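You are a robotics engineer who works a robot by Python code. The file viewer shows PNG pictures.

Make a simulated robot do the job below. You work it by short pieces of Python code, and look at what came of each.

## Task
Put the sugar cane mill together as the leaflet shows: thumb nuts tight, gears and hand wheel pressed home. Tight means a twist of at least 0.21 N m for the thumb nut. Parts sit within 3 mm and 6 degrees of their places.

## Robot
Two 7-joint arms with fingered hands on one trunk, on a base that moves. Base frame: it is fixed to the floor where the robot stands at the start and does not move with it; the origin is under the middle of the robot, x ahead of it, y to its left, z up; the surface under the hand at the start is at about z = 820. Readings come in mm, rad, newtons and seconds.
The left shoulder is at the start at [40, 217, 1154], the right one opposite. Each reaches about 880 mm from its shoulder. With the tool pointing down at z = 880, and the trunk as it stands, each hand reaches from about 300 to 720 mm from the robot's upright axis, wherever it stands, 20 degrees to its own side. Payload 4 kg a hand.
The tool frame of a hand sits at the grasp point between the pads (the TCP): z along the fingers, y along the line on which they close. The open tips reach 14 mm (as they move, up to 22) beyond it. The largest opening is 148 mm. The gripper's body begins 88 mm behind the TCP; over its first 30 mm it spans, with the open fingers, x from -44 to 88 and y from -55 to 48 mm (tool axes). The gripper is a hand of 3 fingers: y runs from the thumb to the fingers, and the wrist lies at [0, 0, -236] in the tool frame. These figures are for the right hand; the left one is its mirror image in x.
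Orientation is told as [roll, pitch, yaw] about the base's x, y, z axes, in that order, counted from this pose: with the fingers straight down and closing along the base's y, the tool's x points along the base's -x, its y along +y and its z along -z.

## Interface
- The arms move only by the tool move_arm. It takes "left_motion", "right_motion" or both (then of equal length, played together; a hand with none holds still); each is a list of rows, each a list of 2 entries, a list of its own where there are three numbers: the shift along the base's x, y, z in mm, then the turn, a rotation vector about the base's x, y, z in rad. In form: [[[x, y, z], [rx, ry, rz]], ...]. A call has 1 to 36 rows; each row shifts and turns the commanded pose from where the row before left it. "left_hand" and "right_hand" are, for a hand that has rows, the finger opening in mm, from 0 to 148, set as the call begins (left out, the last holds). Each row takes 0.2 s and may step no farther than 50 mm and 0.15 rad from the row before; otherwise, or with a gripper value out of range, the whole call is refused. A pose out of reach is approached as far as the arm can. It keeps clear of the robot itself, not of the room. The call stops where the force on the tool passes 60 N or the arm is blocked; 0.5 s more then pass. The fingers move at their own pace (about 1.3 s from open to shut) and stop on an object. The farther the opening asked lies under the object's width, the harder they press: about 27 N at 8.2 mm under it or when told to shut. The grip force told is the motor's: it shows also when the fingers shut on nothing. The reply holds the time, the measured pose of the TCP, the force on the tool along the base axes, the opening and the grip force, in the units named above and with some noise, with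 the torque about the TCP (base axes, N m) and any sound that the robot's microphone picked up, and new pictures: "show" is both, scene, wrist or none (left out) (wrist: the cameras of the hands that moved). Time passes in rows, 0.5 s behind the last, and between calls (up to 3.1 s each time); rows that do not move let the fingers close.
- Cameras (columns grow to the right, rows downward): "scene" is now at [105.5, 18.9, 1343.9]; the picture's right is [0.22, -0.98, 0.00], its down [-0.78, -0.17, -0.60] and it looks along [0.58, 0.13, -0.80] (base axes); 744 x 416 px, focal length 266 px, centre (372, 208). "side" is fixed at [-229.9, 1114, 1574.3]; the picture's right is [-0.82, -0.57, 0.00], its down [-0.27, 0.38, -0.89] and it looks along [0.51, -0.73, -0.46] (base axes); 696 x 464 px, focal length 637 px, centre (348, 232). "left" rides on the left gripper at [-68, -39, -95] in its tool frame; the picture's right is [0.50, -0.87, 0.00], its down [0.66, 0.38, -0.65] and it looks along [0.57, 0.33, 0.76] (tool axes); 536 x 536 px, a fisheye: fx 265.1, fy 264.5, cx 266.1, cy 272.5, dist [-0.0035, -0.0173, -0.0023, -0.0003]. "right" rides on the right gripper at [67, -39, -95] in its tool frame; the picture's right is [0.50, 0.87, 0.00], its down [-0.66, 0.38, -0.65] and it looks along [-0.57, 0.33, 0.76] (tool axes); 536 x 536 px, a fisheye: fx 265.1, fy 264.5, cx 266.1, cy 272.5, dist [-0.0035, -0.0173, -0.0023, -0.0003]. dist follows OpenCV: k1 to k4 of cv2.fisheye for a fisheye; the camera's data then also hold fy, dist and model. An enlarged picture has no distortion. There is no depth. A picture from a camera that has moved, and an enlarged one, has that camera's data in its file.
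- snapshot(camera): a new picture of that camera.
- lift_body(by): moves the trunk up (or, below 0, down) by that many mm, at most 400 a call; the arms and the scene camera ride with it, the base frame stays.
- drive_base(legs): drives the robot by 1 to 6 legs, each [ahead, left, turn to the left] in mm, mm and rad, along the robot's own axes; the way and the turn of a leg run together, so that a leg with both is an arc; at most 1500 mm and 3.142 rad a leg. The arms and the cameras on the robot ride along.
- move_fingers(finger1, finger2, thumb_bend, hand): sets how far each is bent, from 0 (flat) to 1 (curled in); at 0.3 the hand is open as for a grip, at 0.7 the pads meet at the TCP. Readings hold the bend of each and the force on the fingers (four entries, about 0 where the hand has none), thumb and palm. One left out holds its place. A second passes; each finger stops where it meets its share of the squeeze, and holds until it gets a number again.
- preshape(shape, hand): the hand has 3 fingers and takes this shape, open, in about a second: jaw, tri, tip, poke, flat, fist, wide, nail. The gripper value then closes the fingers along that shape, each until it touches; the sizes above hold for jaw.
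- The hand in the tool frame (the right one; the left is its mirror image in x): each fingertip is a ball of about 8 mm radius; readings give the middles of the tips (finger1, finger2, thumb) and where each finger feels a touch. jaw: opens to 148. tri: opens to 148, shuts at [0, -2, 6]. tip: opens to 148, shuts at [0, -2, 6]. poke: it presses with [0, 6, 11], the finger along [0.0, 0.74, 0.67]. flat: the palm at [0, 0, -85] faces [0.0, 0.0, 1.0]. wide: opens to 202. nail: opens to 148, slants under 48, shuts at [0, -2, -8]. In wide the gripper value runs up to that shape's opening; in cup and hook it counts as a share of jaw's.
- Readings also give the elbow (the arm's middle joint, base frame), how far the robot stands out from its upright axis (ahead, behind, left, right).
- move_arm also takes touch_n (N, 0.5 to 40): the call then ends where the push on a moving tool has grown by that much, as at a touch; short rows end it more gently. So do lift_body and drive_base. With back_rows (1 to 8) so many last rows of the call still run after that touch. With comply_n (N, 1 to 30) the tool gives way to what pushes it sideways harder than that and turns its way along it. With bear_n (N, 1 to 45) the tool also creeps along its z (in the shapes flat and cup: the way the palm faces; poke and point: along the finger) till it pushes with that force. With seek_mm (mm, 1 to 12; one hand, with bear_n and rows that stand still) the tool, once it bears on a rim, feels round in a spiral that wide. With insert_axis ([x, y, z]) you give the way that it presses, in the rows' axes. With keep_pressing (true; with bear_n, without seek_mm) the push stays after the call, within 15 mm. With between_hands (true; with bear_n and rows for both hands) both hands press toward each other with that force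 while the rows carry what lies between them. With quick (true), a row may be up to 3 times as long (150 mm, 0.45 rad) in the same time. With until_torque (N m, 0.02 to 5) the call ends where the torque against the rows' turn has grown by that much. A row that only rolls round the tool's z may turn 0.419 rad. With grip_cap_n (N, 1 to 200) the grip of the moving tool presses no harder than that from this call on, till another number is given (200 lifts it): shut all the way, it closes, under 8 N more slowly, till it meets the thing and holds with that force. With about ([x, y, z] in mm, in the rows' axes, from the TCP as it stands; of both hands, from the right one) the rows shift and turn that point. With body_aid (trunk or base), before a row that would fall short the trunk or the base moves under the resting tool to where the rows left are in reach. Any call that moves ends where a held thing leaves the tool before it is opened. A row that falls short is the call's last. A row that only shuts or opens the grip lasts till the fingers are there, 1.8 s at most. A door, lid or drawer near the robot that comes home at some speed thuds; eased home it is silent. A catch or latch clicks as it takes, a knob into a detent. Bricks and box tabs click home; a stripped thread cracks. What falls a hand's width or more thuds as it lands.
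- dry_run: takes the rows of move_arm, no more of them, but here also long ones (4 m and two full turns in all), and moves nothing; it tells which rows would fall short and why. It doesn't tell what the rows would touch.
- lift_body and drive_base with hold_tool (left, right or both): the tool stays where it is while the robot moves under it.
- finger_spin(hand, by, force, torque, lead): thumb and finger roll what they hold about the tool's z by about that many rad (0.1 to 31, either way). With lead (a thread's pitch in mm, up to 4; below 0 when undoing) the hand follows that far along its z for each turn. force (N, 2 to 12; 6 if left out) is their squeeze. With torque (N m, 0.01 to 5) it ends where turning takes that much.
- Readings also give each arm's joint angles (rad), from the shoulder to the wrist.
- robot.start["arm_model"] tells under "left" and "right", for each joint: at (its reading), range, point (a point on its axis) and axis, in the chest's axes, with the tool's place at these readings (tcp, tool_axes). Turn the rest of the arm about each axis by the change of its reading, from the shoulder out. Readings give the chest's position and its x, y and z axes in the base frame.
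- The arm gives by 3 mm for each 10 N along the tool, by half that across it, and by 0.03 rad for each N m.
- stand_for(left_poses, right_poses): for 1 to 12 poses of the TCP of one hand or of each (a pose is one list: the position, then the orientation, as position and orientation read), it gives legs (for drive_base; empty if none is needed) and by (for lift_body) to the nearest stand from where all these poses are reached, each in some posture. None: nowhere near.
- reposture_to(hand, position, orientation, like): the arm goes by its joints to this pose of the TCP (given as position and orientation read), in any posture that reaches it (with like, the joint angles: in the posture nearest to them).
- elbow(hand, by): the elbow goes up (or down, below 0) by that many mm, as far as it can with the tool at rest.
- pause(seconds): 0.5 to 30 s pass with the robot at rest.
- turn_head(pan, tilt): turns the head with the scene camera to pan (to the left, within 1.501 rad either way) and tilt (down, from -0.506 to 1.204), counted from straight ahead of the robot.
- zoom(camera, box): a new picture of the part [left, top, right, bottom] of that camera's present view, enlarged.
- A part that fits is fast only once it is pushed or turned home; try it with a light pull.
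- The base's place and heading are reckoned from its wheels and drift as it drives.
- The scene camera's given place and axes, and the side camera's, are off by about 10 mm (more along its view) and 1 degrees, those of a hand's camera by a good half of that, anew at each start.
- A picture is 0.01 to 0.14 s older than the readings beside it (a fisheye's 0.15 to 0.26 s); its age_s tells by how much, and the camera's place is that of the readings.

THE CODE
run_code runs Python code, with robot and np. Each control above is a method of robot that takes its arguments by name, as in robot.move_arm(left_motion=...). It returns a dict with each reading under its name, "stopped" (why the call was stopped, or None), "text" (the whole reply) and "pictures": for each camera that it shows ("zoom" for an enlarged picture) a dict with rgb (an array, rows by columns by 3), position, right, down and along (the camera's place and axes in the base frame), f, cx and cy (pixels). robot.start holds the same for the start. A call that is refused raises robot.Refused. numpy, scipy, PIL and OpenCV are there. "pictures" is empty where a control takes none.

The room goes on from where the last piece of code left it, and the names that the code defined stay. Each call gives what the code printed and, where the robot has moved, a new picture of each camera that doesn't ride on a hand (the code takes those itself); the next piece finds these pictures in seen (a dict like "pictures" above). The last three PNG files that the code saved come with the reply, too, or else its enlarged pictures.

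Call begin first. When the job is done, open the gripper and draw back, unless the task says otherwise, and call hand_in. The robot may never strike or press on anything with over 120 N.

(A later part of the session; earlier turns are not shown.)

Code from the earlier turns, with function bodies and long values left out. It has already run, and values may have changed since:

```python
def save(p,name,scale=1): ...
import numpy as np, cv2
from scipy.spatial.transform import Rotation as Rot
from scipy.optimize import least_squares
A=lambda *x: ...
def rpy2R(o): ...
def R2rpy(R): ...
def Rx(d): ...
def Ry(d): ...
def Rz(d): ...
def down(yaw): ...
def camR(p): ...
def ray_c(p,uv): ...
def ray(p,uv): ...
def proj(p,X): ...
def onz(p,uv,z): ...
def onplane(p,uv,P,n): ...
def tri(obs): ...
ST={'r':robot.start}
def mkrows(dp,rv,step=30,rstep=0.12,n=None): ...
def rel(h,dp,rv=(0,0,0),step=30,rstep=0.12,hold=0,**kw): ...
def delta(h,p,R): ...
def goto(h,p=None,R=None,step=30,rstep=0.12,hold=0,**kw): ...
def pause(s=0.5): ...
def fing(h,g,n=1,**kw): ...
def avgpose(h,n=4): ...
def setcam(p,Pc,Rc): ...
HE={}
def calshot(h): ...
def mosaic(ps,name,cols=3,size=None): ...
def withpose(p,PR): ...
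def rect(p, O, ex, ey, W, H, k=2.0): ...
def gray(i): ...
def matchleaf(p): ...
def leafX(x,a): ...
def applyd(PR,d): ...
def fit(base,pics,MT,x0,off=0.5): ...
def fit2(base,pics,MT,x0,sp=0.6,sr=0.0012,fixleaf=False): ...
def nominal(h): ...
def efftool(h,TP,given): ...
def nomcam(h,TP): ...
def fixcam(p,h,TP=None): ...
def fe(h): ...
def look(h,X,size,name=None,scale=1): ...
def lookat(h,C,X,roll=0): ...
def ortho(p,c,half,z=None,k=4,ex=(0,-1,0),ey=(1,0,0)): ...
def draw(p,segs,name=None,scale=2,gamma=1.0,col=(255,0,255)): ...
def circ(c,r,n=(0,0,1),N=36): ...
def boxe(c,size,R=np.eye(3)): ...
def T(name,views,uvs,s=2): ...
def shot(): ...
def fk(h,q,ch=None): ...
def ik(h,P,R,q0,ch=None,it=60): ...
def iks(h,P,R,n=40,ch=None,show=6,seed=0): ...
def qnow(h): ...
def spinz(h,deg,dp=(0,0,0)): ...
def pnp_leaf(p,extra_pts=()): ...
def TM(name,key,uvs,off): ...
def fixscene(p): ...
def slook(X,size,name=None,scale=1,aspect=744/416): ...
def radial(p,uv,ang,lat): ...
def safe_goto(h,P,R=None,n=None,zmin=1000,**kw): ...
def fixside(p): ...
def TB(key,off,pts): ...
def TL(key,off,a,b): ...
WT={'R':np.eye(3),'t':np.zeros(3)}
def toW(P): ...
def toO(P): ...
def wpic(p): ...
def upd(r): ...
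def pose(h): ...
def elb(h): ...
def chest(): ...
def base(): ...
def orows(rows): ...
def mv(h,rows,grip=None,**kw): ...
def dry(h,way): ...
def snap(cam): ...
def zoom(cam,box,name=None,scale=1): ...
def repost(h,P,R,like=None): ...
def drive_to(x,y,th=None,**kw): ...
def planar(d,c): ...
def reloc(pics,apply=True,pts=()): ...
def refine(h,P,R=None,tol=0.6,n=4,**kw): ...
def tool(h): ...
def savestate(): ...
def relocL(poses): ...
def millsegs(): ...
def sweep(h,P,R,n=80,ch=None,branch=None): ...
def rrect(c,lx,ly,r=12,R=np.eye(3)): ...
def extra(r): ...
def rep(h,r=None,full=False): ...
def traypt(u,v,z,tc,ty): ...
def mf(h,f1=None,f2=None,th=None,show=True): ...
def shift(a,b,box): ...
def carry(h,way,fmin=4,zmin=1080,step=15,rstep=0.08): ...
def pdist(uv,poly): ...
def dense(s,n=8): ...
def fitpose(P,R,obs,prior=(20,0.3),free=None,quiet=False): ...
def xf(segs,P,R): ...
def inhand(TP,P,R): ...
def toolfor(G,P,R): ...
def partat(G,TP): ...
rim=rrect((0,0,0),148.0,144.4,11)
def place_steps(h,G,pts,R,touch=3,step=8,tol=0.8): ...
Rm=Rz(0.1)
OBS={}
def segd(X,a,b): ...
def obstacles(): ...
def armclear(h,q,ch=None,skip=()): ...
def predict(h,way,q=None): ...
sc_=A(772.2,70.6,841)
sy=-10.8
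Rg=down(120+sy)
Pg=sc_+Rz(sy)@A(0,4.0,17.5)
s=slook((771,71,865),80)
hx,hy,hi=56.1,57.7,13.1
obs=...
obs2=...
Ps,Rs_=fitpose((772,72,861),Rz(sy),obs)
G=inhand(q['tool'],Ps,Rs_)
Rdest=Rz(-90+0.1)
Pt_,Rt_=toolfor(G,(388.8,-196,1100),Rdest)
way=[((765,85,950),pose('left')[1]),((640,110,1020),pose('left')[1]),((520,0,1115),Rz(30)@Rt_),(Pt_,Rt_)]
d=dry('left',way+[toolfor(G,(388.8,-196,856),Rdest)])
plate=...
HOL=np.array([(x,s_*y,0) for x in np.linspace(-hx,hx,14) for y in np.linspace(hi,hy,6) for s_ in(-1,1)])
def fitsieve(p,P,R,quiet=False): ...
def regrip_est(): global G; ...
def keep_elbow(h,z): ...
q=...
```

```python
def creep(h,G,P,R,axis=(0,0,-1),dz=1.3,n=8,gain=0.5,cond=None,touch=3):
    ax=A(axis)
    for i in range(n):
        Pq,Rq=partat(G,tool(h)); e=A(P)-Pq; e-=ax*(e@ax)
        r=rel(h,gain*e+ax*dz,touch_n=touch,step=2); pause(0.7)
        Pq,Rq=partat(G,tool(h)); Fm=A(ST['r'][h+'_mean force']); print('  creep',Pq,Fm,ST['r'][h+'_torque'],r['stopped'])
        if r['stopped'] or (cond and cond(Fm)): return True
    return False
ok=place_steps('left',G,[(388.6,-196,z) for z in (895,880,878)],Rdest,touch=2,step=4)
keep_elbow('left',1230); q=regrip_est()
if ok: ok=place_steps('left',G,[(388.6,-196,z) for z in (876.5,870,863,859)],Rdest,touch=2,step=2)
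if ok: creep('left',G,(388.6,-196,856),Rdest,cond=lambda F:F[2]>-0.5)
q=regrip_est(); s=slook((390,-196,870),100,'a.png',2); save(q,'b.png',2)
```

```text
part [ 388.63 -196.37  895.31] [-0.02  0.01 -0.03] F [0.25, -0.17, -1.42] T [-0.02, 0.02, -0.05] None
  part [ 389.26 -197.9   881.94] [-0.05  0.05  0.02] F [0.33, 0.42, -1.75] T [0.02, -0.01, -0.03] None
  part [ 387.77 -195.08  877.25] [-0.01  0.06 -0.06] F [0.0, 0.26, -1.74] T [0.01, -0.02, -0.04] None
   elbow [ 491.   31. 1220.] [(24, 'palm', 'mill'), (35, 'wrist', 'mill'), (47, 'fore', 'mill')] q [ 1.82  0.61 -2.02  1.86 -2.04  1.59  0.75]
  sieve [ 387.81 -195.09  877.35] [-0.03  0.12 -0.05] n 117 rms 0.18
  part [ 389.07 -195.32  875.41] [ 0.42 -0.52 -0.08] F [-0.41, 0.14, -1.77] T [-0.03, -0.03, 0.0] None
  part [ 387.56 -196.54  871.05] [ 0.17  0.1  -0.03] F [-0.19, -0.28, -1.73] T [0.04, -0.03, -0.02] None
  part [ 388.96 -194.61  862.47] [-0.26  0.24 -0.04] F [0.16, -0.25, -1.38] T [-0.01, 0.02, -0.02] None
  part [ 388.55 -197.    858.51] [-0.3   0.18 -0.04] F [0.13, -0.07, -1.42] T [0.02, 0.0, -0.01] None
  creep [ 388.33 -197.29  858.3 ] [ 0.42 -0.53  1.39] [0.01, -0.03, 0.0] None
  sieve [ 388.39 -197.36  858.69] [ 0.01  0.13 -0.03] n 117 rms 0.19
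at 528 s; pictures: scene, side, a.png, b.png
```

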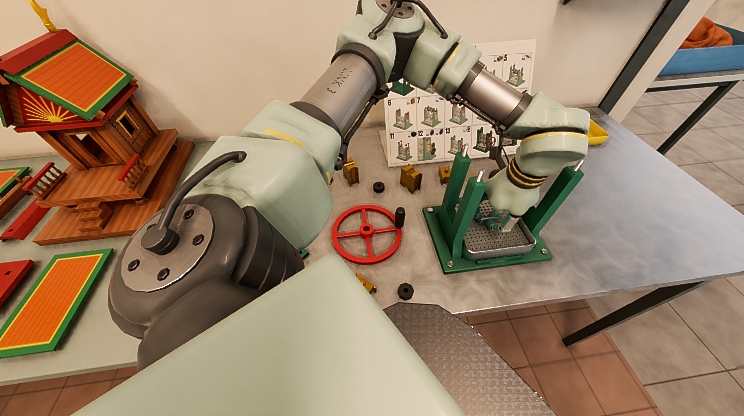

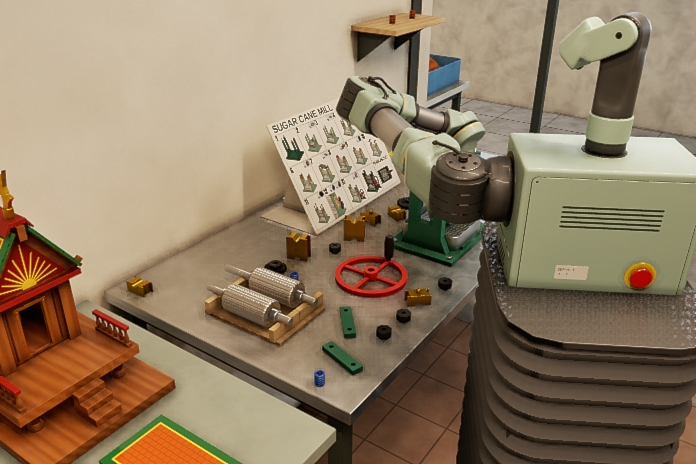

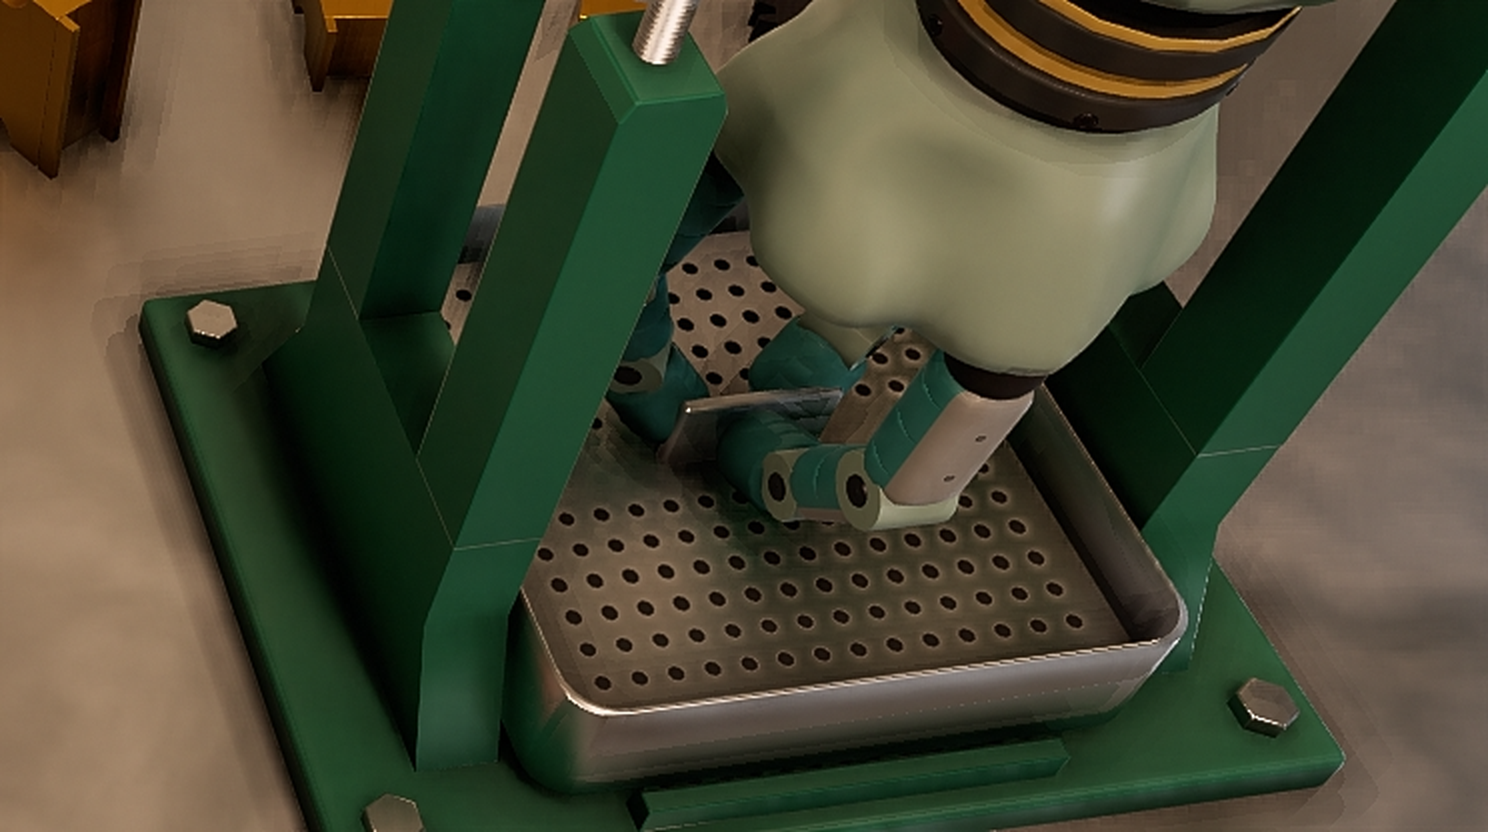

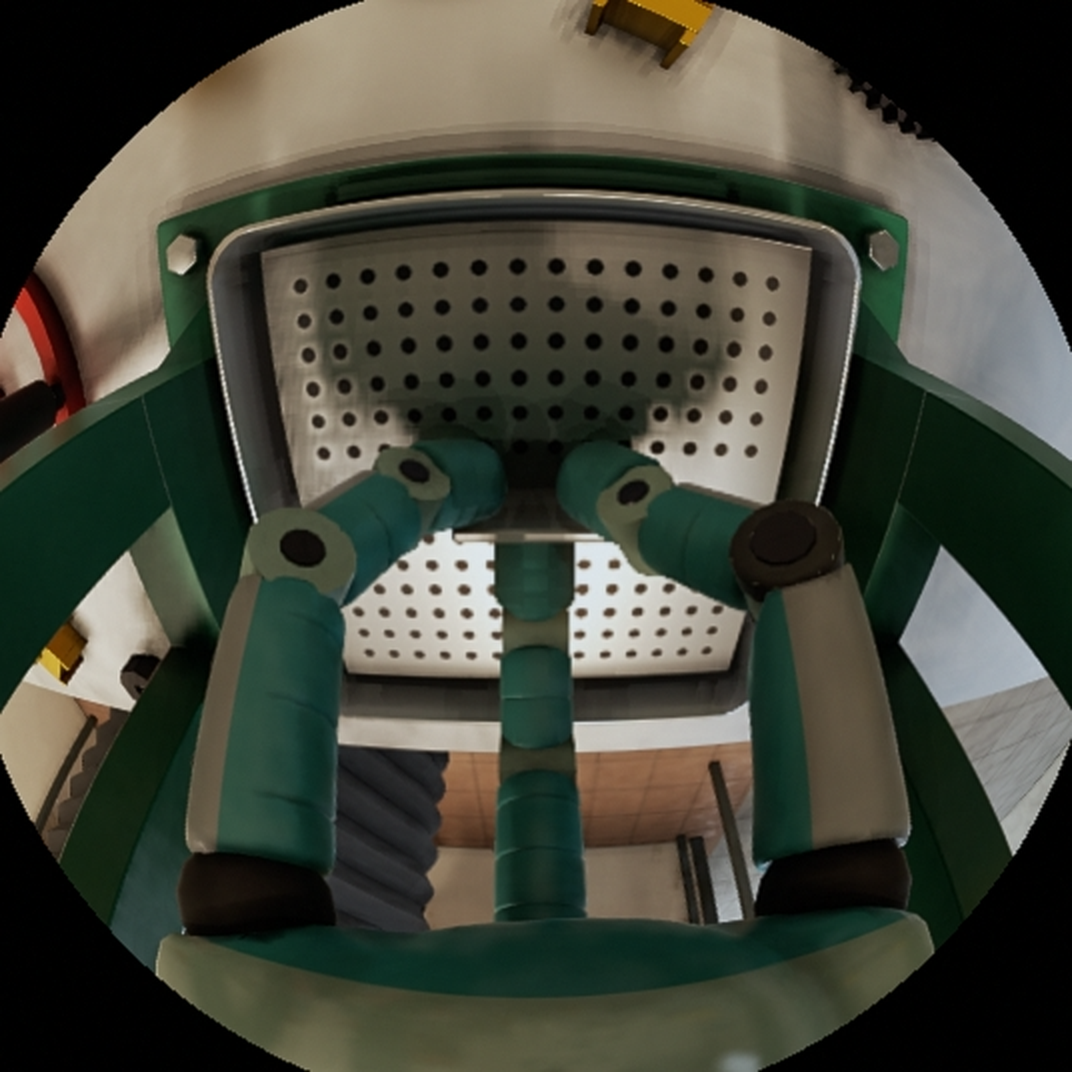

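```python
for i in range(3):
    Pq,Rq=partat(G,tool('left')); e=A(388.7-Pq[0],-196-Pq[1],0)
    if np.linalg.norm(e)<0.7 and ST['r']['left_mean force'][2]>-1.0: break
    rel('left',0.8*e+A(0,0,858.6-Pq[2]),touch_n=4); q=regrip_est(); print(ST['r']['left_mean force'])
mf('left',0.58,0.62,0.58)
rel('left',(0,0,40),step=8,touch_n=3); rel('left',(0,0,60),step=15,touch_n=5); pause()
q=fe('left'); Ps,Rs_=fitsieve(q,A(388.7,-196,858.3),Rdest); draw(q,xf([rim],(388.8,-196,873.3),Rm)+xf(plate,Ps,Rs_)+millsegs(),'a.png'); rep('left',full=True)
```

```text
sieve [ 389.3  -195.15  858.61] [0.09 0.15 0.03] n 117 rms 0.22
[-0.91, -1.27, 2.68]
  sieve [ 389.4  -195.09  858.61] [0.09 0.15 0.03] n 120 rms 0.22
[-1.15, -1.03, 3.14]
  sieve [ 389.25 -195.2   858.59] [0.07 0.16 0.06] n 118 rms 0.21
[0.23, -0.28, 3.32]
  fingers [[-27.8, 16.9, 5.7], [19.5, 11.0, 5.9], [-0.1, -32.0, 7.0]] [0.57, 0.62, 0.57] [0.1, 3.2, 0.1, 0.0, 0.0, 0.0] [None, [19.6, 8.3, 15.0], None] grip 1.5
  sieve [ 389.57 -193.89  859.25] [ 0.14  0.35 -0.01] n 114 rms 0.15
left pos [ 388.4 -196.9  975. ] z [0.156, 0.018, -0.988] x [-0.86 -0.49 -0.14] F [-0.02, 0.25, 0.22] T [0.0, -0.02, 0.03] gap 40.2 grip 0.1 stop: None
   tips [[-27.8, 16.9, 5.7], [20.0, 11.0, 6.1], [-0.1, -32.0, 7.0]] ff [0.1, 0.0, 0.0, 0.1] bend [0.57, 0.62, 0.57] touch None 
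   q [1.993, 0.606, -2.004, 1.836, -1.918, 1.698, 0.627] elb [ 476.   45. 1274.]
at 538 s; pictures: scene, side, a.png
```

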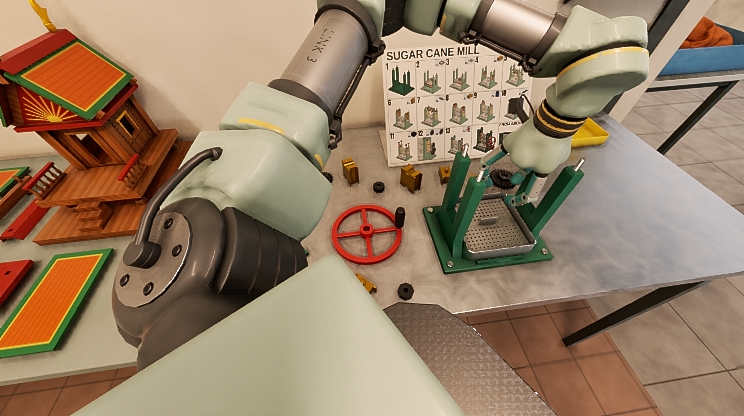

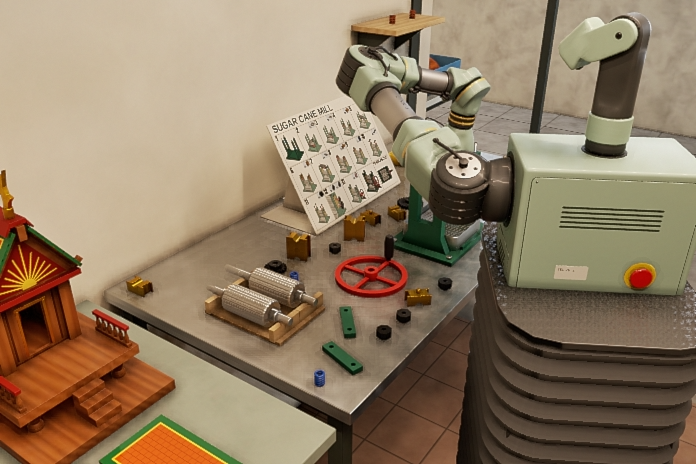

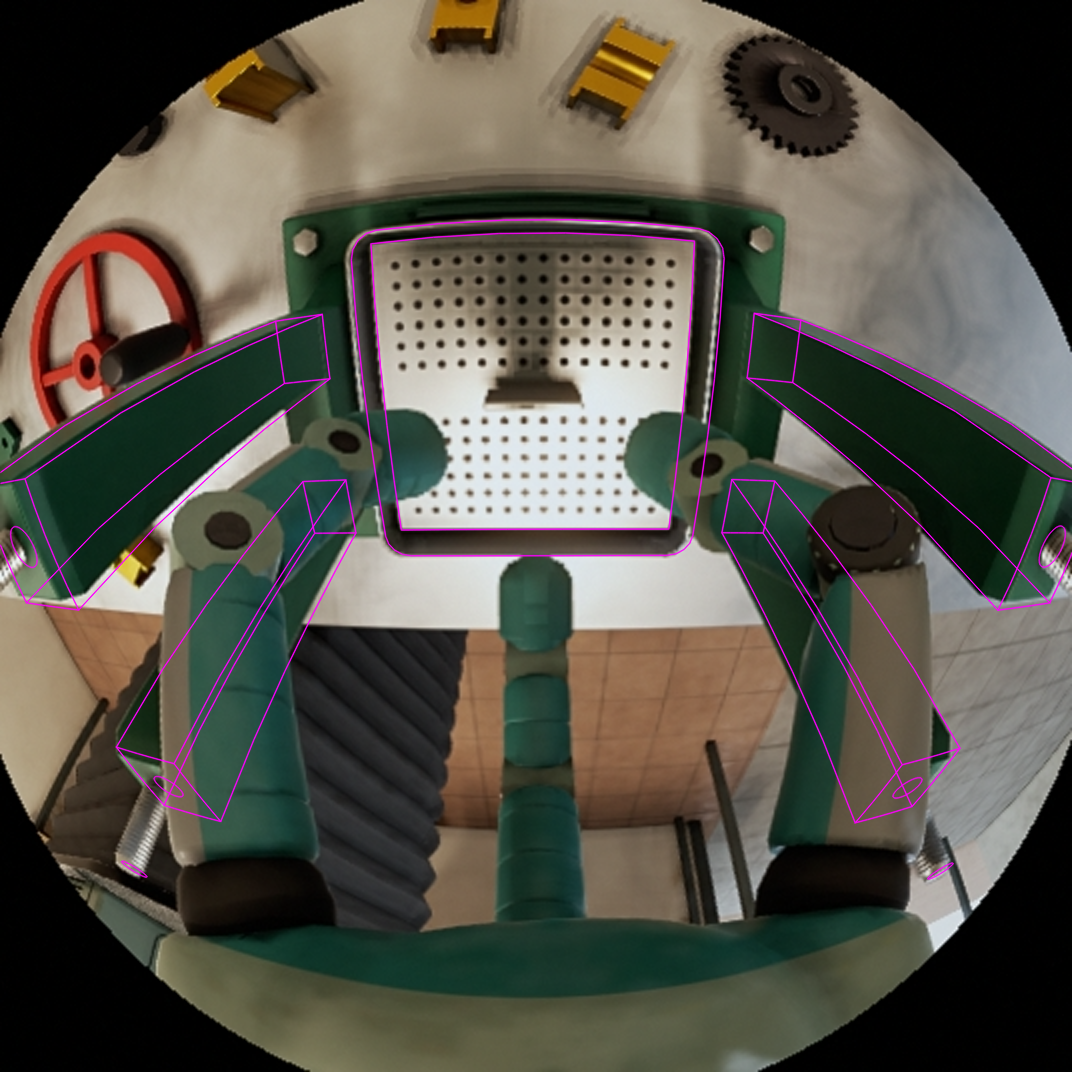

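```python
lib9=r'''
def edgefit(p,segs,P,R,occl=None,rng=(4,2),nper=4.0,free=(3,3,3,0.02,0.02,0.02),show=True,minG=4,pol=None):
    """fit model edges (part frame) to image gradients"""
    im=cv2.GaussianBlur(np.asarray(p['rgb']).astype(np.float32),(0,0),0.7)
    X=[];Tn=[]
    for s in segs:
        s=A(s)
        for a,b in zip(s[:-1],s[1:]):
            L=np.linalg.norm(b-a); n=max(1,int(L/nper))
            for t in (np.arange(n)+.5)/n: X.append(a+(b-a)*t); Tn.append((b-a)/L)
    X=np.array(X);Tn=np.array(Tn); x=np.zeros(6); P=A(P)
    W_=lambda x,X:X@(Rot.from_rotvec(x[3:]).as_matrix()@R).T+P+x[:3]
    if occl is not None:
        v=~occl(p,W_(x,X)); X,Tn=X[v],Tn[v]
    for rg in rng:
        uv=proj(p,W_(x,X)); t=proj(p,W_(x,X+0.2*Tn))-uv; t/=np.linalg.norm(t,axis=1)[:,None]; nn=np.c_[-t[:,1],t[:,0]]
        ds=np.arange(-rg-1,rg+1.01,0.25); prof=0
        for o in(-1.5,0,1.5):
            Q=(uv[:,None]+nn[:,None]*ds[None,:,None]+t[:,None]*o-0.5).astype(np.float32)
            prof=prof+cv2.remap(im,Q[...,0],Q[...,1],cv2.INTER_CUBIC)/3
        g=np.linalg.norm(prof[:,6:]-prof[:,:-6],axis=2); dd=ds[3:-3]
        j=(g*np.exp(-0.5*(dd/(1.2*rg))**2)).argmax(1); H_,W2=im.shape[:2]
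        u=(g[np.arange(len(j)),j]>minG)&(j>0)&(j<len(dd)-1)&(uv[:,0]>6)&(uv[:,1]>6)&(uv[:,0]<W2-6)&(uv[:,1]<H_-6)
        tg=uv+nn*dd[j][:,None]
        f=lambda x:np.r_[((proj(p,W_(x,X[u]))-tg[u])*nn[u]).sum(1),x/A(free)*0.5]
        s=least_squares(f,x,loss='cauchy',f_scale=0.6,x_scale=[1,1,1,.01,.01,.01]); x=s.x
    r=s.fun[:-6]
    if show: print('  edgefit d',x[:3],np.degrees(x[3:]),'n',u.sum(),'of',len(u),'inl',(np.abs(r)<0.8).sum(),'med',np.median(np.abs(r)).round(2))
    return P+x[:3],Rot.from_rotvec(x[3:]).as_matrix()@R
def boxhit(o,X,c,half,R=np.eye(3),eps=0.6):
    o=(A(o)-A(c))@R; d=(X-A(c))@R-o; half=A(half)-eps; d=np.where(np.abs(d)<1e-9,1e-9,d)
    t1=(-half-o)/d; t2=(half-o)/d; tn=np.minimum(t1,t2).max(1); tf=np.maximum(t1,t2).min(1)
    return (tn<tf)&(tn<1)&(tf>0)
def fingercaps(h,r=None):
    r=r or ST['r']; out=[]
    for t in A(r[h+'_fingertips']):
        a=np.radians(-90) if abs(t[0])<3 and False else None
    for t,ang in zip(A(r[h+'_fingertips']),(150,30,-90) if h=='left' else (30,150,-90)):
        e=A(np.cos(np.radians(ang)),np.sin(np.radians(ang)),0); rr=t@e
        xs=[6,22,37,83]; k=np.interp(rr,xs,[36.4,49.1,58.3,64.8]); kz=np.interp(rr,xs,[-38.5,-40,-43.6,-48]); d=np.interp(rr,xs,[21,36.5,50.6,77]); dz=np.interp(rr,xs,[-8,-8,-10.7,-16])
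        if 37<rr<83: k+=3*np.sin((rr-37)/46*np.pi); d+=3*np.sin((rr-37)/46*np.pi)
        out.append([e*37+A(0,0,-87),e*k+A(0,0,kz),e*d+A(0,0,dz),t])
    return out
def handhit(p,X,h,TP,rad=12.5):
    o=A(p['position']); hit=np.zeros(len(X),bool); d=X-o; L=np.linalg.norm(d,axis=1); d=d/L[:,None]
    B=[(c,rad) for f in fingercaps(h) for c in dense(f,6)]+[(A(0,0,-128),46)]
    if p.get('hand')!=h: B+=[(A(0,0,-z),52) for z in(110,140,170,200,236)]+[(HE[h][0],25)]
    for c,r in B:
        c=TP[0]+TP[1]@c-o; t=np.clip(d@c,0,L); hit|=np.linalg.norm(d*t[:,None]-c,axis=1)<r
    return hit
MILLBOX=[((388.8+sx*32.6,-196+sy*84.7,967),(12.1,9.5,67)) for sx in(-1,1) for sy in(-1,1)]+[((388.8,-196+sy*84.7,867),(44.7,9.5,34)) for sy in(-1,1)]
PLACED=[((388.8,-196,853),(74,72,20))]
def occl_all(p,X,hands=('left','right'),extra_boxes=()):
    hit=np.zeros(len(X),bool)
    for b in MILLBOX+PLACED+list(extra_boxes): hit|=boxhit(p['position'],X,*b)
    for h in hands: hit|=handhit(p,X,h,pose(h))
    return hit
MILLE=[]
for sx in(-1,1):
    for sy in(-1,1):
        for a in(20.5,44.7):
            for b in(75.2,94.2): MILLE.append([(sx*a,sy*b,-97),(sx*a,sy*b,27)])
        MILLE.append(circ((sx*32.7,sy*84.7,58),3.2,N=8))
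for sy in(-1,1):
    for b in(75.2,94.2): MILLE.append([(-20.5,sy*b,-99),(20.5,sy*b,-99)])
MP=A(388.8,-196,1000)
def millcam(p,extra_boxes=(),free=(1.5,1.5,0.7,0.001,0.001,0.002),**kw):
    """correct a picture's pose against the mill"""
    P,R=edgefit(p,MILLE,MP,Rz(0.1),occl=lambda p,X:occl_all(p,X,extra_boxes=extra_boxes),free=free,**kw)
    Rc=Rz(0.1)@R.T; q=dict(p); setcam(q,MP+Rc@(A(p['position'])-P),Rc@camR(p))
    if 'tool' in p: q['tool']=(MP+Rc@(p['tool'][0]-P),Rc@p['tool'][1])
    return q
'''
open('lib9.py','w').write(lib9); exec(lib9)
fing('left',60)
safe_goto('left',(345,-196,1100),down(30),zmin=1250); fing('left',148); pause()
q=look('left',(389,-196,900),105); qm=millcam(q)
Ps,Rs_=fitsieve(qm,A(389,-195,858.5),Rdest)
Pt,Rt_=edgefit(qm,[rrect((0,0,0),148.4,144.6,11)],(388.8,-195.5,873.3),Rm,occl=lambda p,X:occl_all(p,X+A(0,0,1)),free=(3,3,0.2,.001,.001,.02))
draw(qm,xf([rim],Pt,Rt_)+xf(plate,Ps,Rs_)+millsegs(),'a.png')
mosaic([ortho(qm,(388.8,-196,z),100,k=3.5) for z in(873.3,901)],'b.png',2)
```

```text
edgefit d [-0.22  1.08  0.56] [ 0.11 -0.   -0.13] n 344 of 383 inl 260 med 0.48
  sieve [ 388.88 -196.05  859.24] [-0.16  0.45  0.18] n 168 rms 0.17
  edgefit d [-0.33 -0.52  0.75] [ 0.01 -0.02 -0.04] n 138 of 138 inl 130 med 0.13
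at 543 s; pictures: scene, side, a.png, b.png
```

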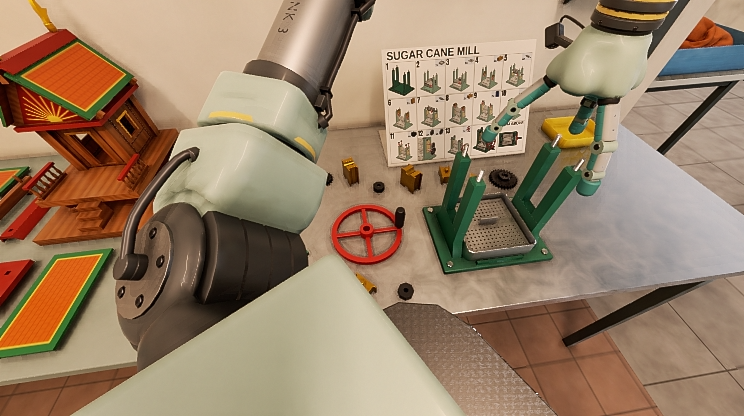

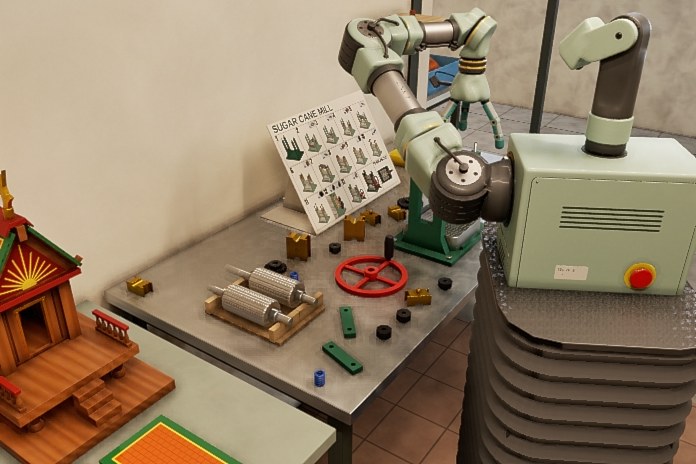

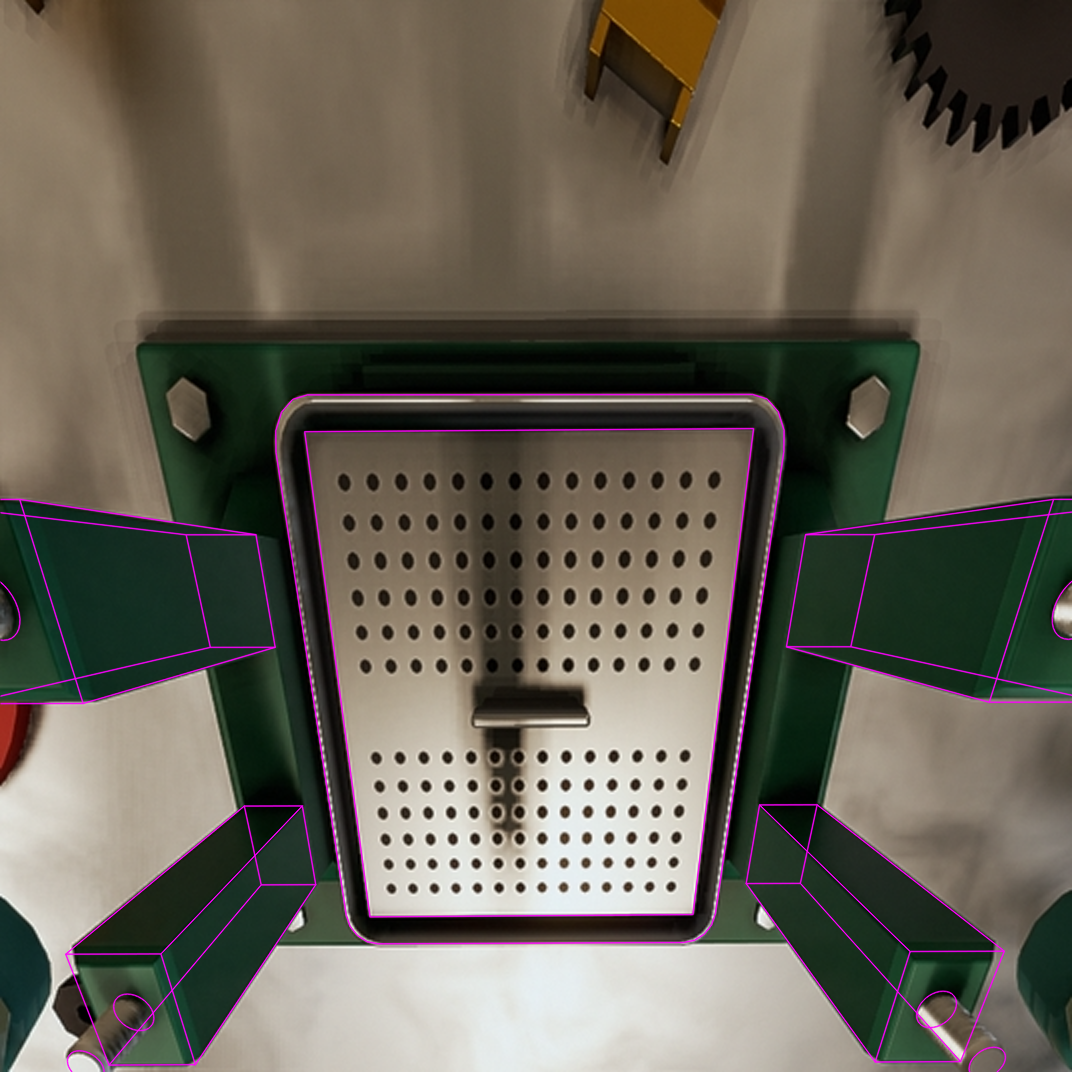

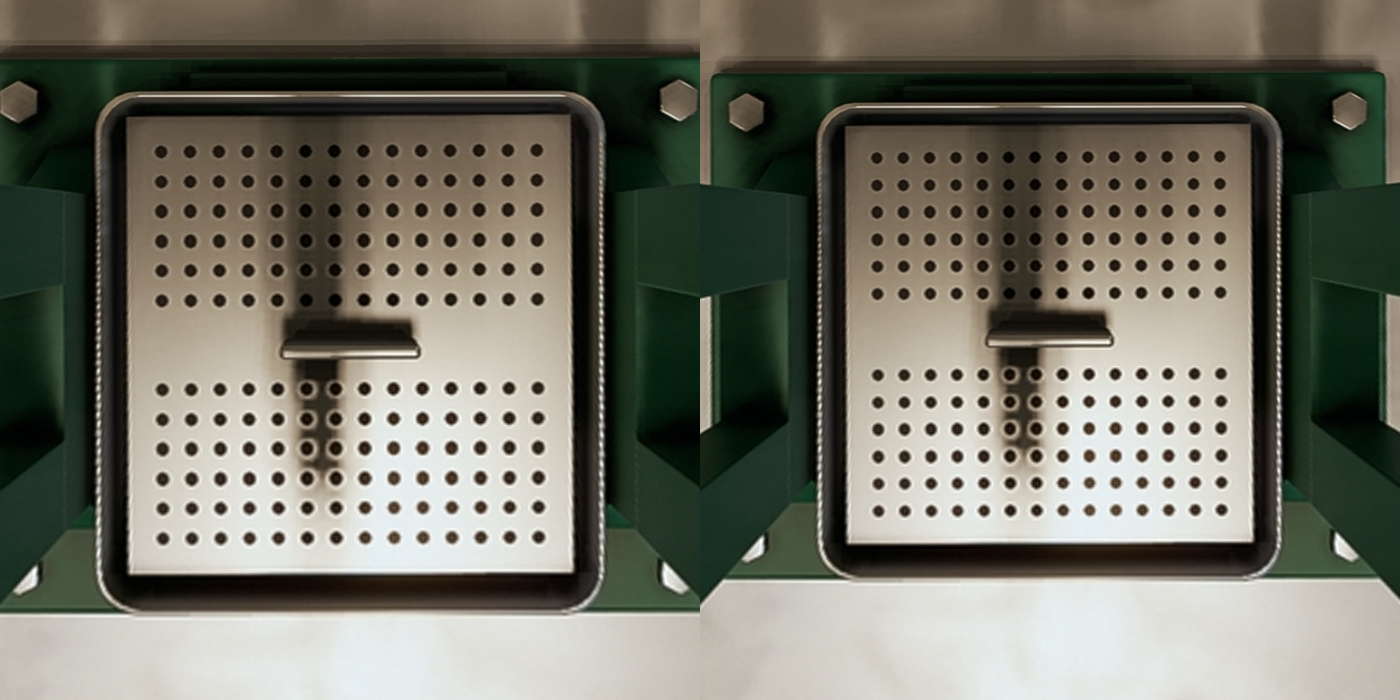

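```python
WT['t']=WT['t']+A(0,-0.7,0)
TH=48
def lowgrip(c,yaw,h=16,yax=-18.0,xg=-14.5,th=TH):
    R=Rz(yaw)@Ry(-th)@down(180); P=A(c)+Rz(yaw)@A(xg,yax,h)-6*R[:,2]; return P,R
L1=A(807.3,407.4,820.8); yL1=3.3
Pg,Rg=lowgrip(L1,yL1); print(Pg)
way=[((480,-60,1120),down(90)),((620,130,1020),down(170)),((720,280,980),Ry(-20)@down(180)),(Pg+A(0,0,70),Rg),(Pg,Rg)]
predict('left',way); d=dry('left',way); print(d['text'])
for nm,c,yw in [('front L',(388.8,-111.3,901),0),('front R',(388.8,-280.7,901),0),('back L',(388.8,-111.3,901),180),('back R',(388.8,-280.7,901),180),('back R top',(388.8,-280.7,1065),180),('stage',(255,-290,821),-90)]:
    print(nm); o=sweep('left',*lowgrip(c,yw),50)
```

```text
[789.41 388.34 840.81]
   -> [ 480.  -60. 1120.] q [ 2.39  1.01 -2.05  1.79 -1.85  2.12  1.03] elb [ 505.  213. 1303.] err 0.000 (133, 'palm', 'mill')
   -> [ 620.  130. 1020.] q [ 2.58  1.59 -2.23  1.73 -2.49  2.47  1.64] elb [ 500.  364. 1161.] err 0.000 (159, 'palm', 'mill')
   -> [720. 280. 980.] q [ 2.34  1.93 -1.84  1.68 -2.84  2.24  1.47] elb [ 443.  437. 1080.] err 0.001 (135, 'upper', 'house')
   -> [789. 388. 911.] q [ 2.39  2.26 -1.94  1.65 -2.84  1.37  1.71] elb [362. 471. 994.] err 0.008 (86, 'cam', 'table')
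   -> [789. 388. 841.] q [ 2.44  2.32 -2.1   1.56 -2.84  1.16  1.81] elb [350. 464. 970.] err 0.011 (16, 'cam', 'table')
dry: every row is in reach
every row is in reach
left fingertips at the last pose, as now bent (base frame): [[750.0, 339.0, 786.0], [845.0, 344.0, 892.0], [791.0, 464.0, 839.0]]
front L
  sh0 wr0 sw -171 [ 0.37 -0.3  -0.32  2.24  0.07 -2.84  0.19] [144.  12. 843.] m 0.02
  sh0 wr0 sw   55 [ 1.88  0.27 -2.23  2.24  2.09 -2.2   2.2 ] [ 407.  -60. 1246.] m 0.27
  sh0 wr0 sw   69 [ 1.71  0.37 -2.02  2.24  2.35 -2.65  2.46] [ 437.  -45. 1190.] m 0.21
  sh0 wr1 sw -171 [ 0.37 -0.3  -0.32  2.24  0.65  2.84  0.78] [144.  12. 843.] m 0.02
  sh0 wr1 sw   46 [ 1.98  0.18 -2.36  2.24 -2.43  1.96 -2.32] [ 380.  -70. 1279.] m 0.20
  sh0 wr1 sw   60 [ 1.82  0.31 -2.16  2.24 -2.72  2.34 -2.61] [ 419.  -55. 1227.] m 0.14
front R
  sh0 wr0 sw   60 [ 1.76  0.08 -2.11  1.53  2.   -2.14  1.66] [ 355. -109. 1207.] m 0.46
  sh0 wr0 sw   87 [ 1.48  0.18 -1.68  1.53  2.16 -2.83  2.  ] [ 381.  -94. 1118.] m 0.03
  sh0 wr0 sw  180 [ 0.72 -0.32 -0.35  1.53  0.18 -2.69  0.52] [184. -73. 915.] m 0.08
  sh0 wr1 sw -175 [ 0.7  -0.38 -0.28  1.53  1.09  2.54  1.47] [166. -74. 915.] m 0.03
  sh0 wr1 sw   42 [ 1.9  -0.03 -2.35  1.53 -2.25  1.8  -2.74] [ 317. -118. 1252.] m 0.21
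  sh0 wr1 sw   59 [ 1.76  0.08 -2.11  1.53 -2.61  2.13 -2.96] [ 354. -109. 1207.] m 0.04
  sh0 wr1 sw  175 [ 0.74 -0.28 -0.41  1.53  0.97  2.84  1.29] [199. -72. 915.] m 0.02
back L
  sh0 wr0 sw  -70 [ 1.65 -0.17  1.95  1.5  -0.7  -2.74  2.49] [ 322. -129. 1173.] m 0.12
  sh0 wr0 sw  -38 [ 1.92  0.03  2.43  1.51 -1.54 -2.01  2.18] [ 370.  -85. 1259.] m 0.13
  sh0 wr1 sw  -69 [ 1.66 -0.16  1.97  1.5   0.09  2.71 -2.98] [ 323. -129. 1176.] m 0.02
  sh0 wr1 sw  -31 [ 1.97  0.09  2.53  1.5   0.24  1.91 -2.18] [ 383.  -71. 1273.] m 0.04
  sh0 wr1 sw   51 [ 1.98  0.88 -2.55  1.5  -0.77  1.51 -0.99] [ 522.  134. 1229.] m 0.02
  sh0 wr1 sw   85 [ 1.42  1.06 -1.59  1.5  -1.37  1.83 -0.74] [ 535.  178. 1124.] m 0.97
  sh0 wr1 sw  113 [ 0.93  0.95 -0.79  1.51 -1.91  2.28 -0.77] [ 516.  174. 1035.] m 0.59
  sh0 wr1 sw  128 [ 0.78  0.82 -0.46  1.5  -2.36  2.67 -0.98] [494. 157. 990.] m 0.19
  sh1 wr0 sw   21 [-1.03  2.55  0.09  1.51 -2.58 -1.46  2.6 ] [ 483.   65. 1286.] m 0.02
  sh1 wr1 sw   21 [-1.03  2.55  0.09  1.5  -0.28  1.46 -1.39] [ 483.   65. 1286.] m 0.02
  sh1 wr1 sw   47 [-1.13  2.29  0.52  1.5  -0.7   1.49 -1.04] [ 519.  126. 1239.] m 0.02
back R
  sh0 wr0 sw   60 [ 1.6   0.46 -2.11  0.68 -2.84 -2.   -2.95] [ 459.  -22. 1149.] m 0.02
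  sh0 wr0 sw  143 [ 1.19  0.37 -0.56  0.68  2.77 -2.84 -2.06] [ 436.  -27. 1051.] m 0.02
  sh0 wr1 sw  -67 [ 1.56 -0.06  1.98  0.68  0.37  2.84 -2.32] [ 356. -112. 1140.] m 0.02
  sh0 wr1 sw  -40 [ 1.67  0.02  2.44  0.68  0.3   2.41 -1.93] [ 374. -101. 1169.] m 0.12
  sh0 wr1 sw   45 [ 1.66  0.41 -2.39  0.68 -0.77  1.97 -1.21] [ 451.  -32. 1165.] m 0.17
  sh0 wr1 sw   66 [ 1.57  0.47 -2.01  0.68 -1.12  2.02 -1.11] [ 461.  -19. 1142.] m 0.56
  sh0 wr1 sw   78 [ 1.5   0.49 -1.77  0.68 -1.35  2.09 -1.08] [ 463.  -15. 1127.] m 0.64
  sh0 wr1 sw  110 [ 1.33  0.47 -1.16  0.68 -2.    2.34 -1.11] [ 458.  -13. 1086.] m 0.52
  sh0 wr1 sw  128 [ 1.24  0.42 -0.81  0.68 -2.46  2.58 -1.25] [ 447.  -19. 1064.] m 0.29
back R top
  sh0 wr0 sw   66 [ 1.85  0.45 -2.07  0.66 -2.61 -2.33 -2.56] [ 453.  -15. 1235.] m 0.25
  sh0 wr1 sw  -32 [ 1.95  0.04  2.52  0.65 -0.18  2.84 -2.11] [ 371.  -82. 1266.] m 0.02
  sh0 wr1 sw   61 [ 1.87  0.44 -2.16  0.66 -1.11  2.32 -1.16] [ 450.  -17. 1240.] m 0.41
  sh0 wr1 sw   75 [ 1.8   0.47 -1.89  0.66 -1.36  2.37 -1.11] [ 457.  -14. 1224.] m 0.49
  sh0 wr1 sw  105 [ 1.64  0.48 -1.31  0.66 -1.98  2.62 -1.15] [ 461.  -18. 1186.] m 0.24
  sh0 wr1 sw  118 [ 1.57  0.45 -1.06  0.66 -2.36  2.83 -1.29] [ 457.  -24. 1171.] m 0.03
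stage
  sh0 wr0 sw -156 [ 0.15 -0.38 -0.04  2.24  0.73 -2.05 -1.43] [ 91.  67. 824.] m 0.02
  sh0 wr0 sw   42 [ 1.81  0.25 -2.55  2.24  0.4  -1.22  1.03] [ 410.  -66. 1216.] m 0.02
  sh0 wr0 sw   67 [ 1.55  0.49 -2.17  2.24  0.57 -1.29  0.56] [ 467.  -10. 1131.] m 0.28
  sh0 wr0 sw   98 [ 1.08  0.62 -1.57  2.24  0.73 -1.47  0.07] [ 471.   56. 1007.] m 0.28
  sh0 wr0 sw  113 [ 0.83  0.59 -1.26  2.24  0.79 -1.57 -0.15] [446.  82. 946.] m 0.28
  sh0 wr0 sw  126 [ 0.65  0.51 -1.02  2.24  0.82 -1.66 -0.32] [412.  98. 900.] m 0.28
  sh0 wr0 sw  173 [ 0.23  0.02 -0.37  2.24  0.83 -1.96 -0.96] [224. 106. 806.] m 0.28
  sh0 wr1 sw -176 [ 0.19 -0.12 -0.25  2.24  2.62  2.    0.7 ] [174.  95. 805.] m 0.24
  sh0 wr1 sw -156 [ 0.15 -0.38 -0.04  2.24  2.49  2.05  0.34] [ 91.  67. 824.] m 0.02
  sh0 wr1 sw  154 [ 0.35  0.25 -0.6   2.24  2.82  1.85  1.27] [308. 113. 827.] m 0.04
at 543 s; pictures: scene, side
```

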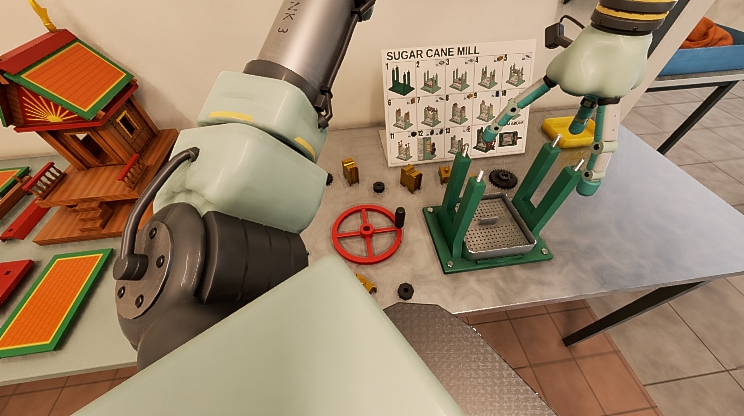

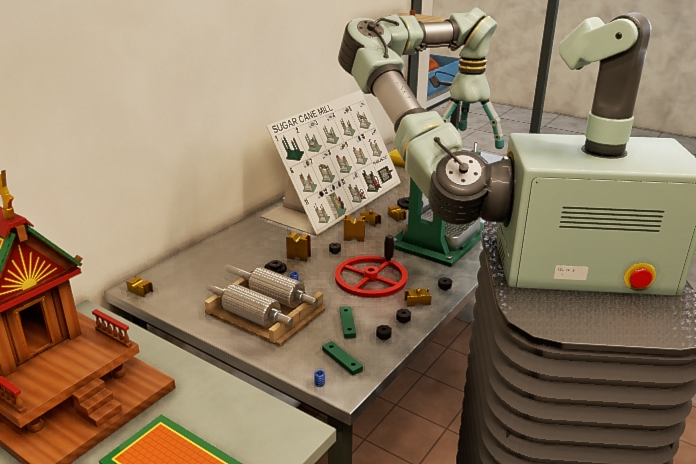

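```python
def cyl(c,r,l,ax=(1,0,0)): return np.concatenate([circ(A(c)+A(ax)*t,r,ax,N=10) for t in np.linspace(-l/2,l/2,max(2,int(l/15)))])
def boxpts(c,size,yaw=0): return np.concatenate([dense(s,3) for s in boxe(c,size,Rz(yaw))])
OBS.update(rollA=np.r_[cyl((536,351,863),28,113),cyl((545,351,863),8,225)],rollB=np.r_[cyl((537,270,863),28,113),cyl((558,271,863),8,250)],
  cradle=np.r_[boxpts((621,311,841),(12,156,42)),boxpts((452,309,841),(12,156,42))],mid1=boxpts((620.3,90.5,850),(52,27,58),17),mid2=boxpts((566.3,-66.3,850),(52,27,58),29),
  crank=cyl((425,0,870),10,70,(0,0,1)),top2=boxpts((584.2,-169.5,837),(52,27,33),-8),tray=boxpts((388.8,-196,854),(149,145,40)))
OB=obstacles()
def blocksegs(h,groove=(False,True),L=51.5,W=26.8,B=39.6,gw=17.0):
    s=[]
    for z,g in zip((0,h),groove):
        for sy in(-1,1):
            y=sy*W/2
            if g: s+=[[(-L/2,y,z),(-gw/2,y,z)],[(gw/2,y,z),(L/2,y,z)]]+[[(gw/2*np.cos(a),y,z+(-1 if z else 1)*gw/2*np.sin(a)) for a in np.linspace(0,np.pi,9)]]
            else: s+=[[(-L/2,y,z),(L/2,y,z)]]
            for sx in(-1,1): s+=[[(sx*L/2,y,z),(sx*L/2,y-sy*3,z),(sx*B/2,y-sy*3,z)]]
        for sx in(-1,1):
            s+=[[(sx*B/2,-W/2+3,z),(sx*B/2,W/2-3,z)]]
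            if g: s+=[[(sx*gw/2,-W/2,z),(sx*gw/2,W/2,z)]]
    for sx in(-1,1):
        for sy in(-1,1): s+=[[(sx*L/2,sy*W/2,0),(sx*L/2,sy*W/2,h)],[(sx*L/2,sy*(W/2-3),0),(sx*L/2,sy*(W/2-3),h)]]
    return s
def blockboxes(h,P,R,groove=(False,True)):
    z0=8.5 if groove[0] else 0; z1=h-8.5 if groove[1] else h
    b=[((sx*14.15,0,h/2),(5.65,13.4,h/2)) for sx in(-1,1)]+[((0,0,(z0+z1)/2),(10,13.4,(z1-z0)/2))]+[((sx*22,sy*11.9,h/2),(3.75,1.5,h/2)) for sx in(-1,1) for sy in(-1,1)]
    return [(A(P)+R@A(c),A(hf)+0.45,R) for c,hf in b]
def fitblock(p,h,P,R,groove=(False,True),free=(4,4,4,.1,.1,.1),rngs=((10,6),(4,2)),**kw):
    for rng in rngs:
        bx=blockboxes(h,P,R,groove)
        P,R=edgefit(p,blocksegs(h,groove),P,R,occl=lambda p,X:occl_all(p,X,extra_boxes=bx),rng=rng,nper=1.5,free=free,**kw)
    return P,R
def vis(p,segs,boxes):
    o=[]
    for s in segs:
        X=dense(s,6); v=~occl_all(p,X,extra_boxes=boxes)
        o+=[X[i:i+2] for i in range(len(X)-1) if v[i] and v[i+1]]
    return o
def drawblock(p,h,P,R,groove=(False,True),name=None,more=(),**kw): return draw(p,vis(p,xf(blocksegs(h,groove),P,R),blockboxes(h,P,R,groove))+list(more),name,**kw)
mf('left',0.70,0.70,0.45)
for P,R in way[:3]+[(Pg+A(0,0,100),Rg)]:
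    r=safe_goto('left',P,R,zmin=1000); print(pose('left')[0].round(0),qnow('left'),elb('left').round(0),armclear('left',qnow('left')))
    if r['stopped']: break
r=safe_goto('left',Pg+A(0,0,50),Rg,zmin=950); print(pose('left')[0].round(0),qnow('left'),elb('left').round(0),armclear('left',qnow('left')))
pause(); q=look('left',L1+A(0,0,12),45)
Pb,Rb=fitblock(q,24.5,L1,Rz(yL1),free=(4,4,0.3,.002,.002,.1)); print(Pb,np.degrees(Rot.from_matrix(Rb).as_rotvec()))
drawblock(q,24.5,Pb,Rb,name='a.png'); fixside(zoom('side',[90,150,330,330],'b.png',1.5));
```

```text
fingers [[-16.0, 8.3, 8.4], [15.6, 9.2, 7.3], [-0.1, -55.7, 6.2]] [0.63, 0.64, 0.45] [0.0, 0.0, 0.0, 0.0, 0.0, 0.0] None grip 0.2
[ 481.  -61. 1119.] [ 2.38  1.02 -2.02  1.8  -1.87  2.14  1.04] [ 506.  215. 1300.] [(159, 'palm', 'mill'), (190, 'cam', 'mill'), (209, 'wrist', 'mill')]
[ 620.  131. 1023.] [ 2.53  1.59 -2.16  1.75 -2.51  2.51  1.62] [ 498.  368. 1159.] [(180, 'upper', 'house'), (192, 'fore', 'house'), (197, 'palm', 'leaf')]
[719. 278. 978.] [ 2.    1.91 -1.66  1.71 -2.62  2.05  1.68] [ 435.  454. 1111.] [(141, 'upper', 'house'), (147, 'cam', 'rollA'), (150, 'cam', 'rollB')]
[788. 389. 941.] [ 2.05  2.19 -1.83  1.69 -2.69  1.26  1.94] [ 363.  505. 1060.] [(90, 'cam', 'cradle'), (94, 'cam', 'rollA'), (103, 'fore', 'house')]
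[789. 388. 890.] [ 2.16  2.22 -1.99  1.64 -2.74  1.15  1.99] [ 359.  495. 1034.] [(49, 'cam', 'cradle'), (59, 'cam', 'rollA'), (67, 'cam', 'table')]
  edgefit d [ 0.2   0.37 -0.19] [-0.02  0.11 -1.07] n 281 of 283 inl 200 med 0.31
  edgefit d [ 0.07 -0.   -0.02] [-0.01  0.    0.02] n 268 of 282 inl 235 med 0.25
[807.57 407.76 820.58] [-0.03  0.12  2.25]
at 560 s; pictures: scene, side, a.png, b.png
```

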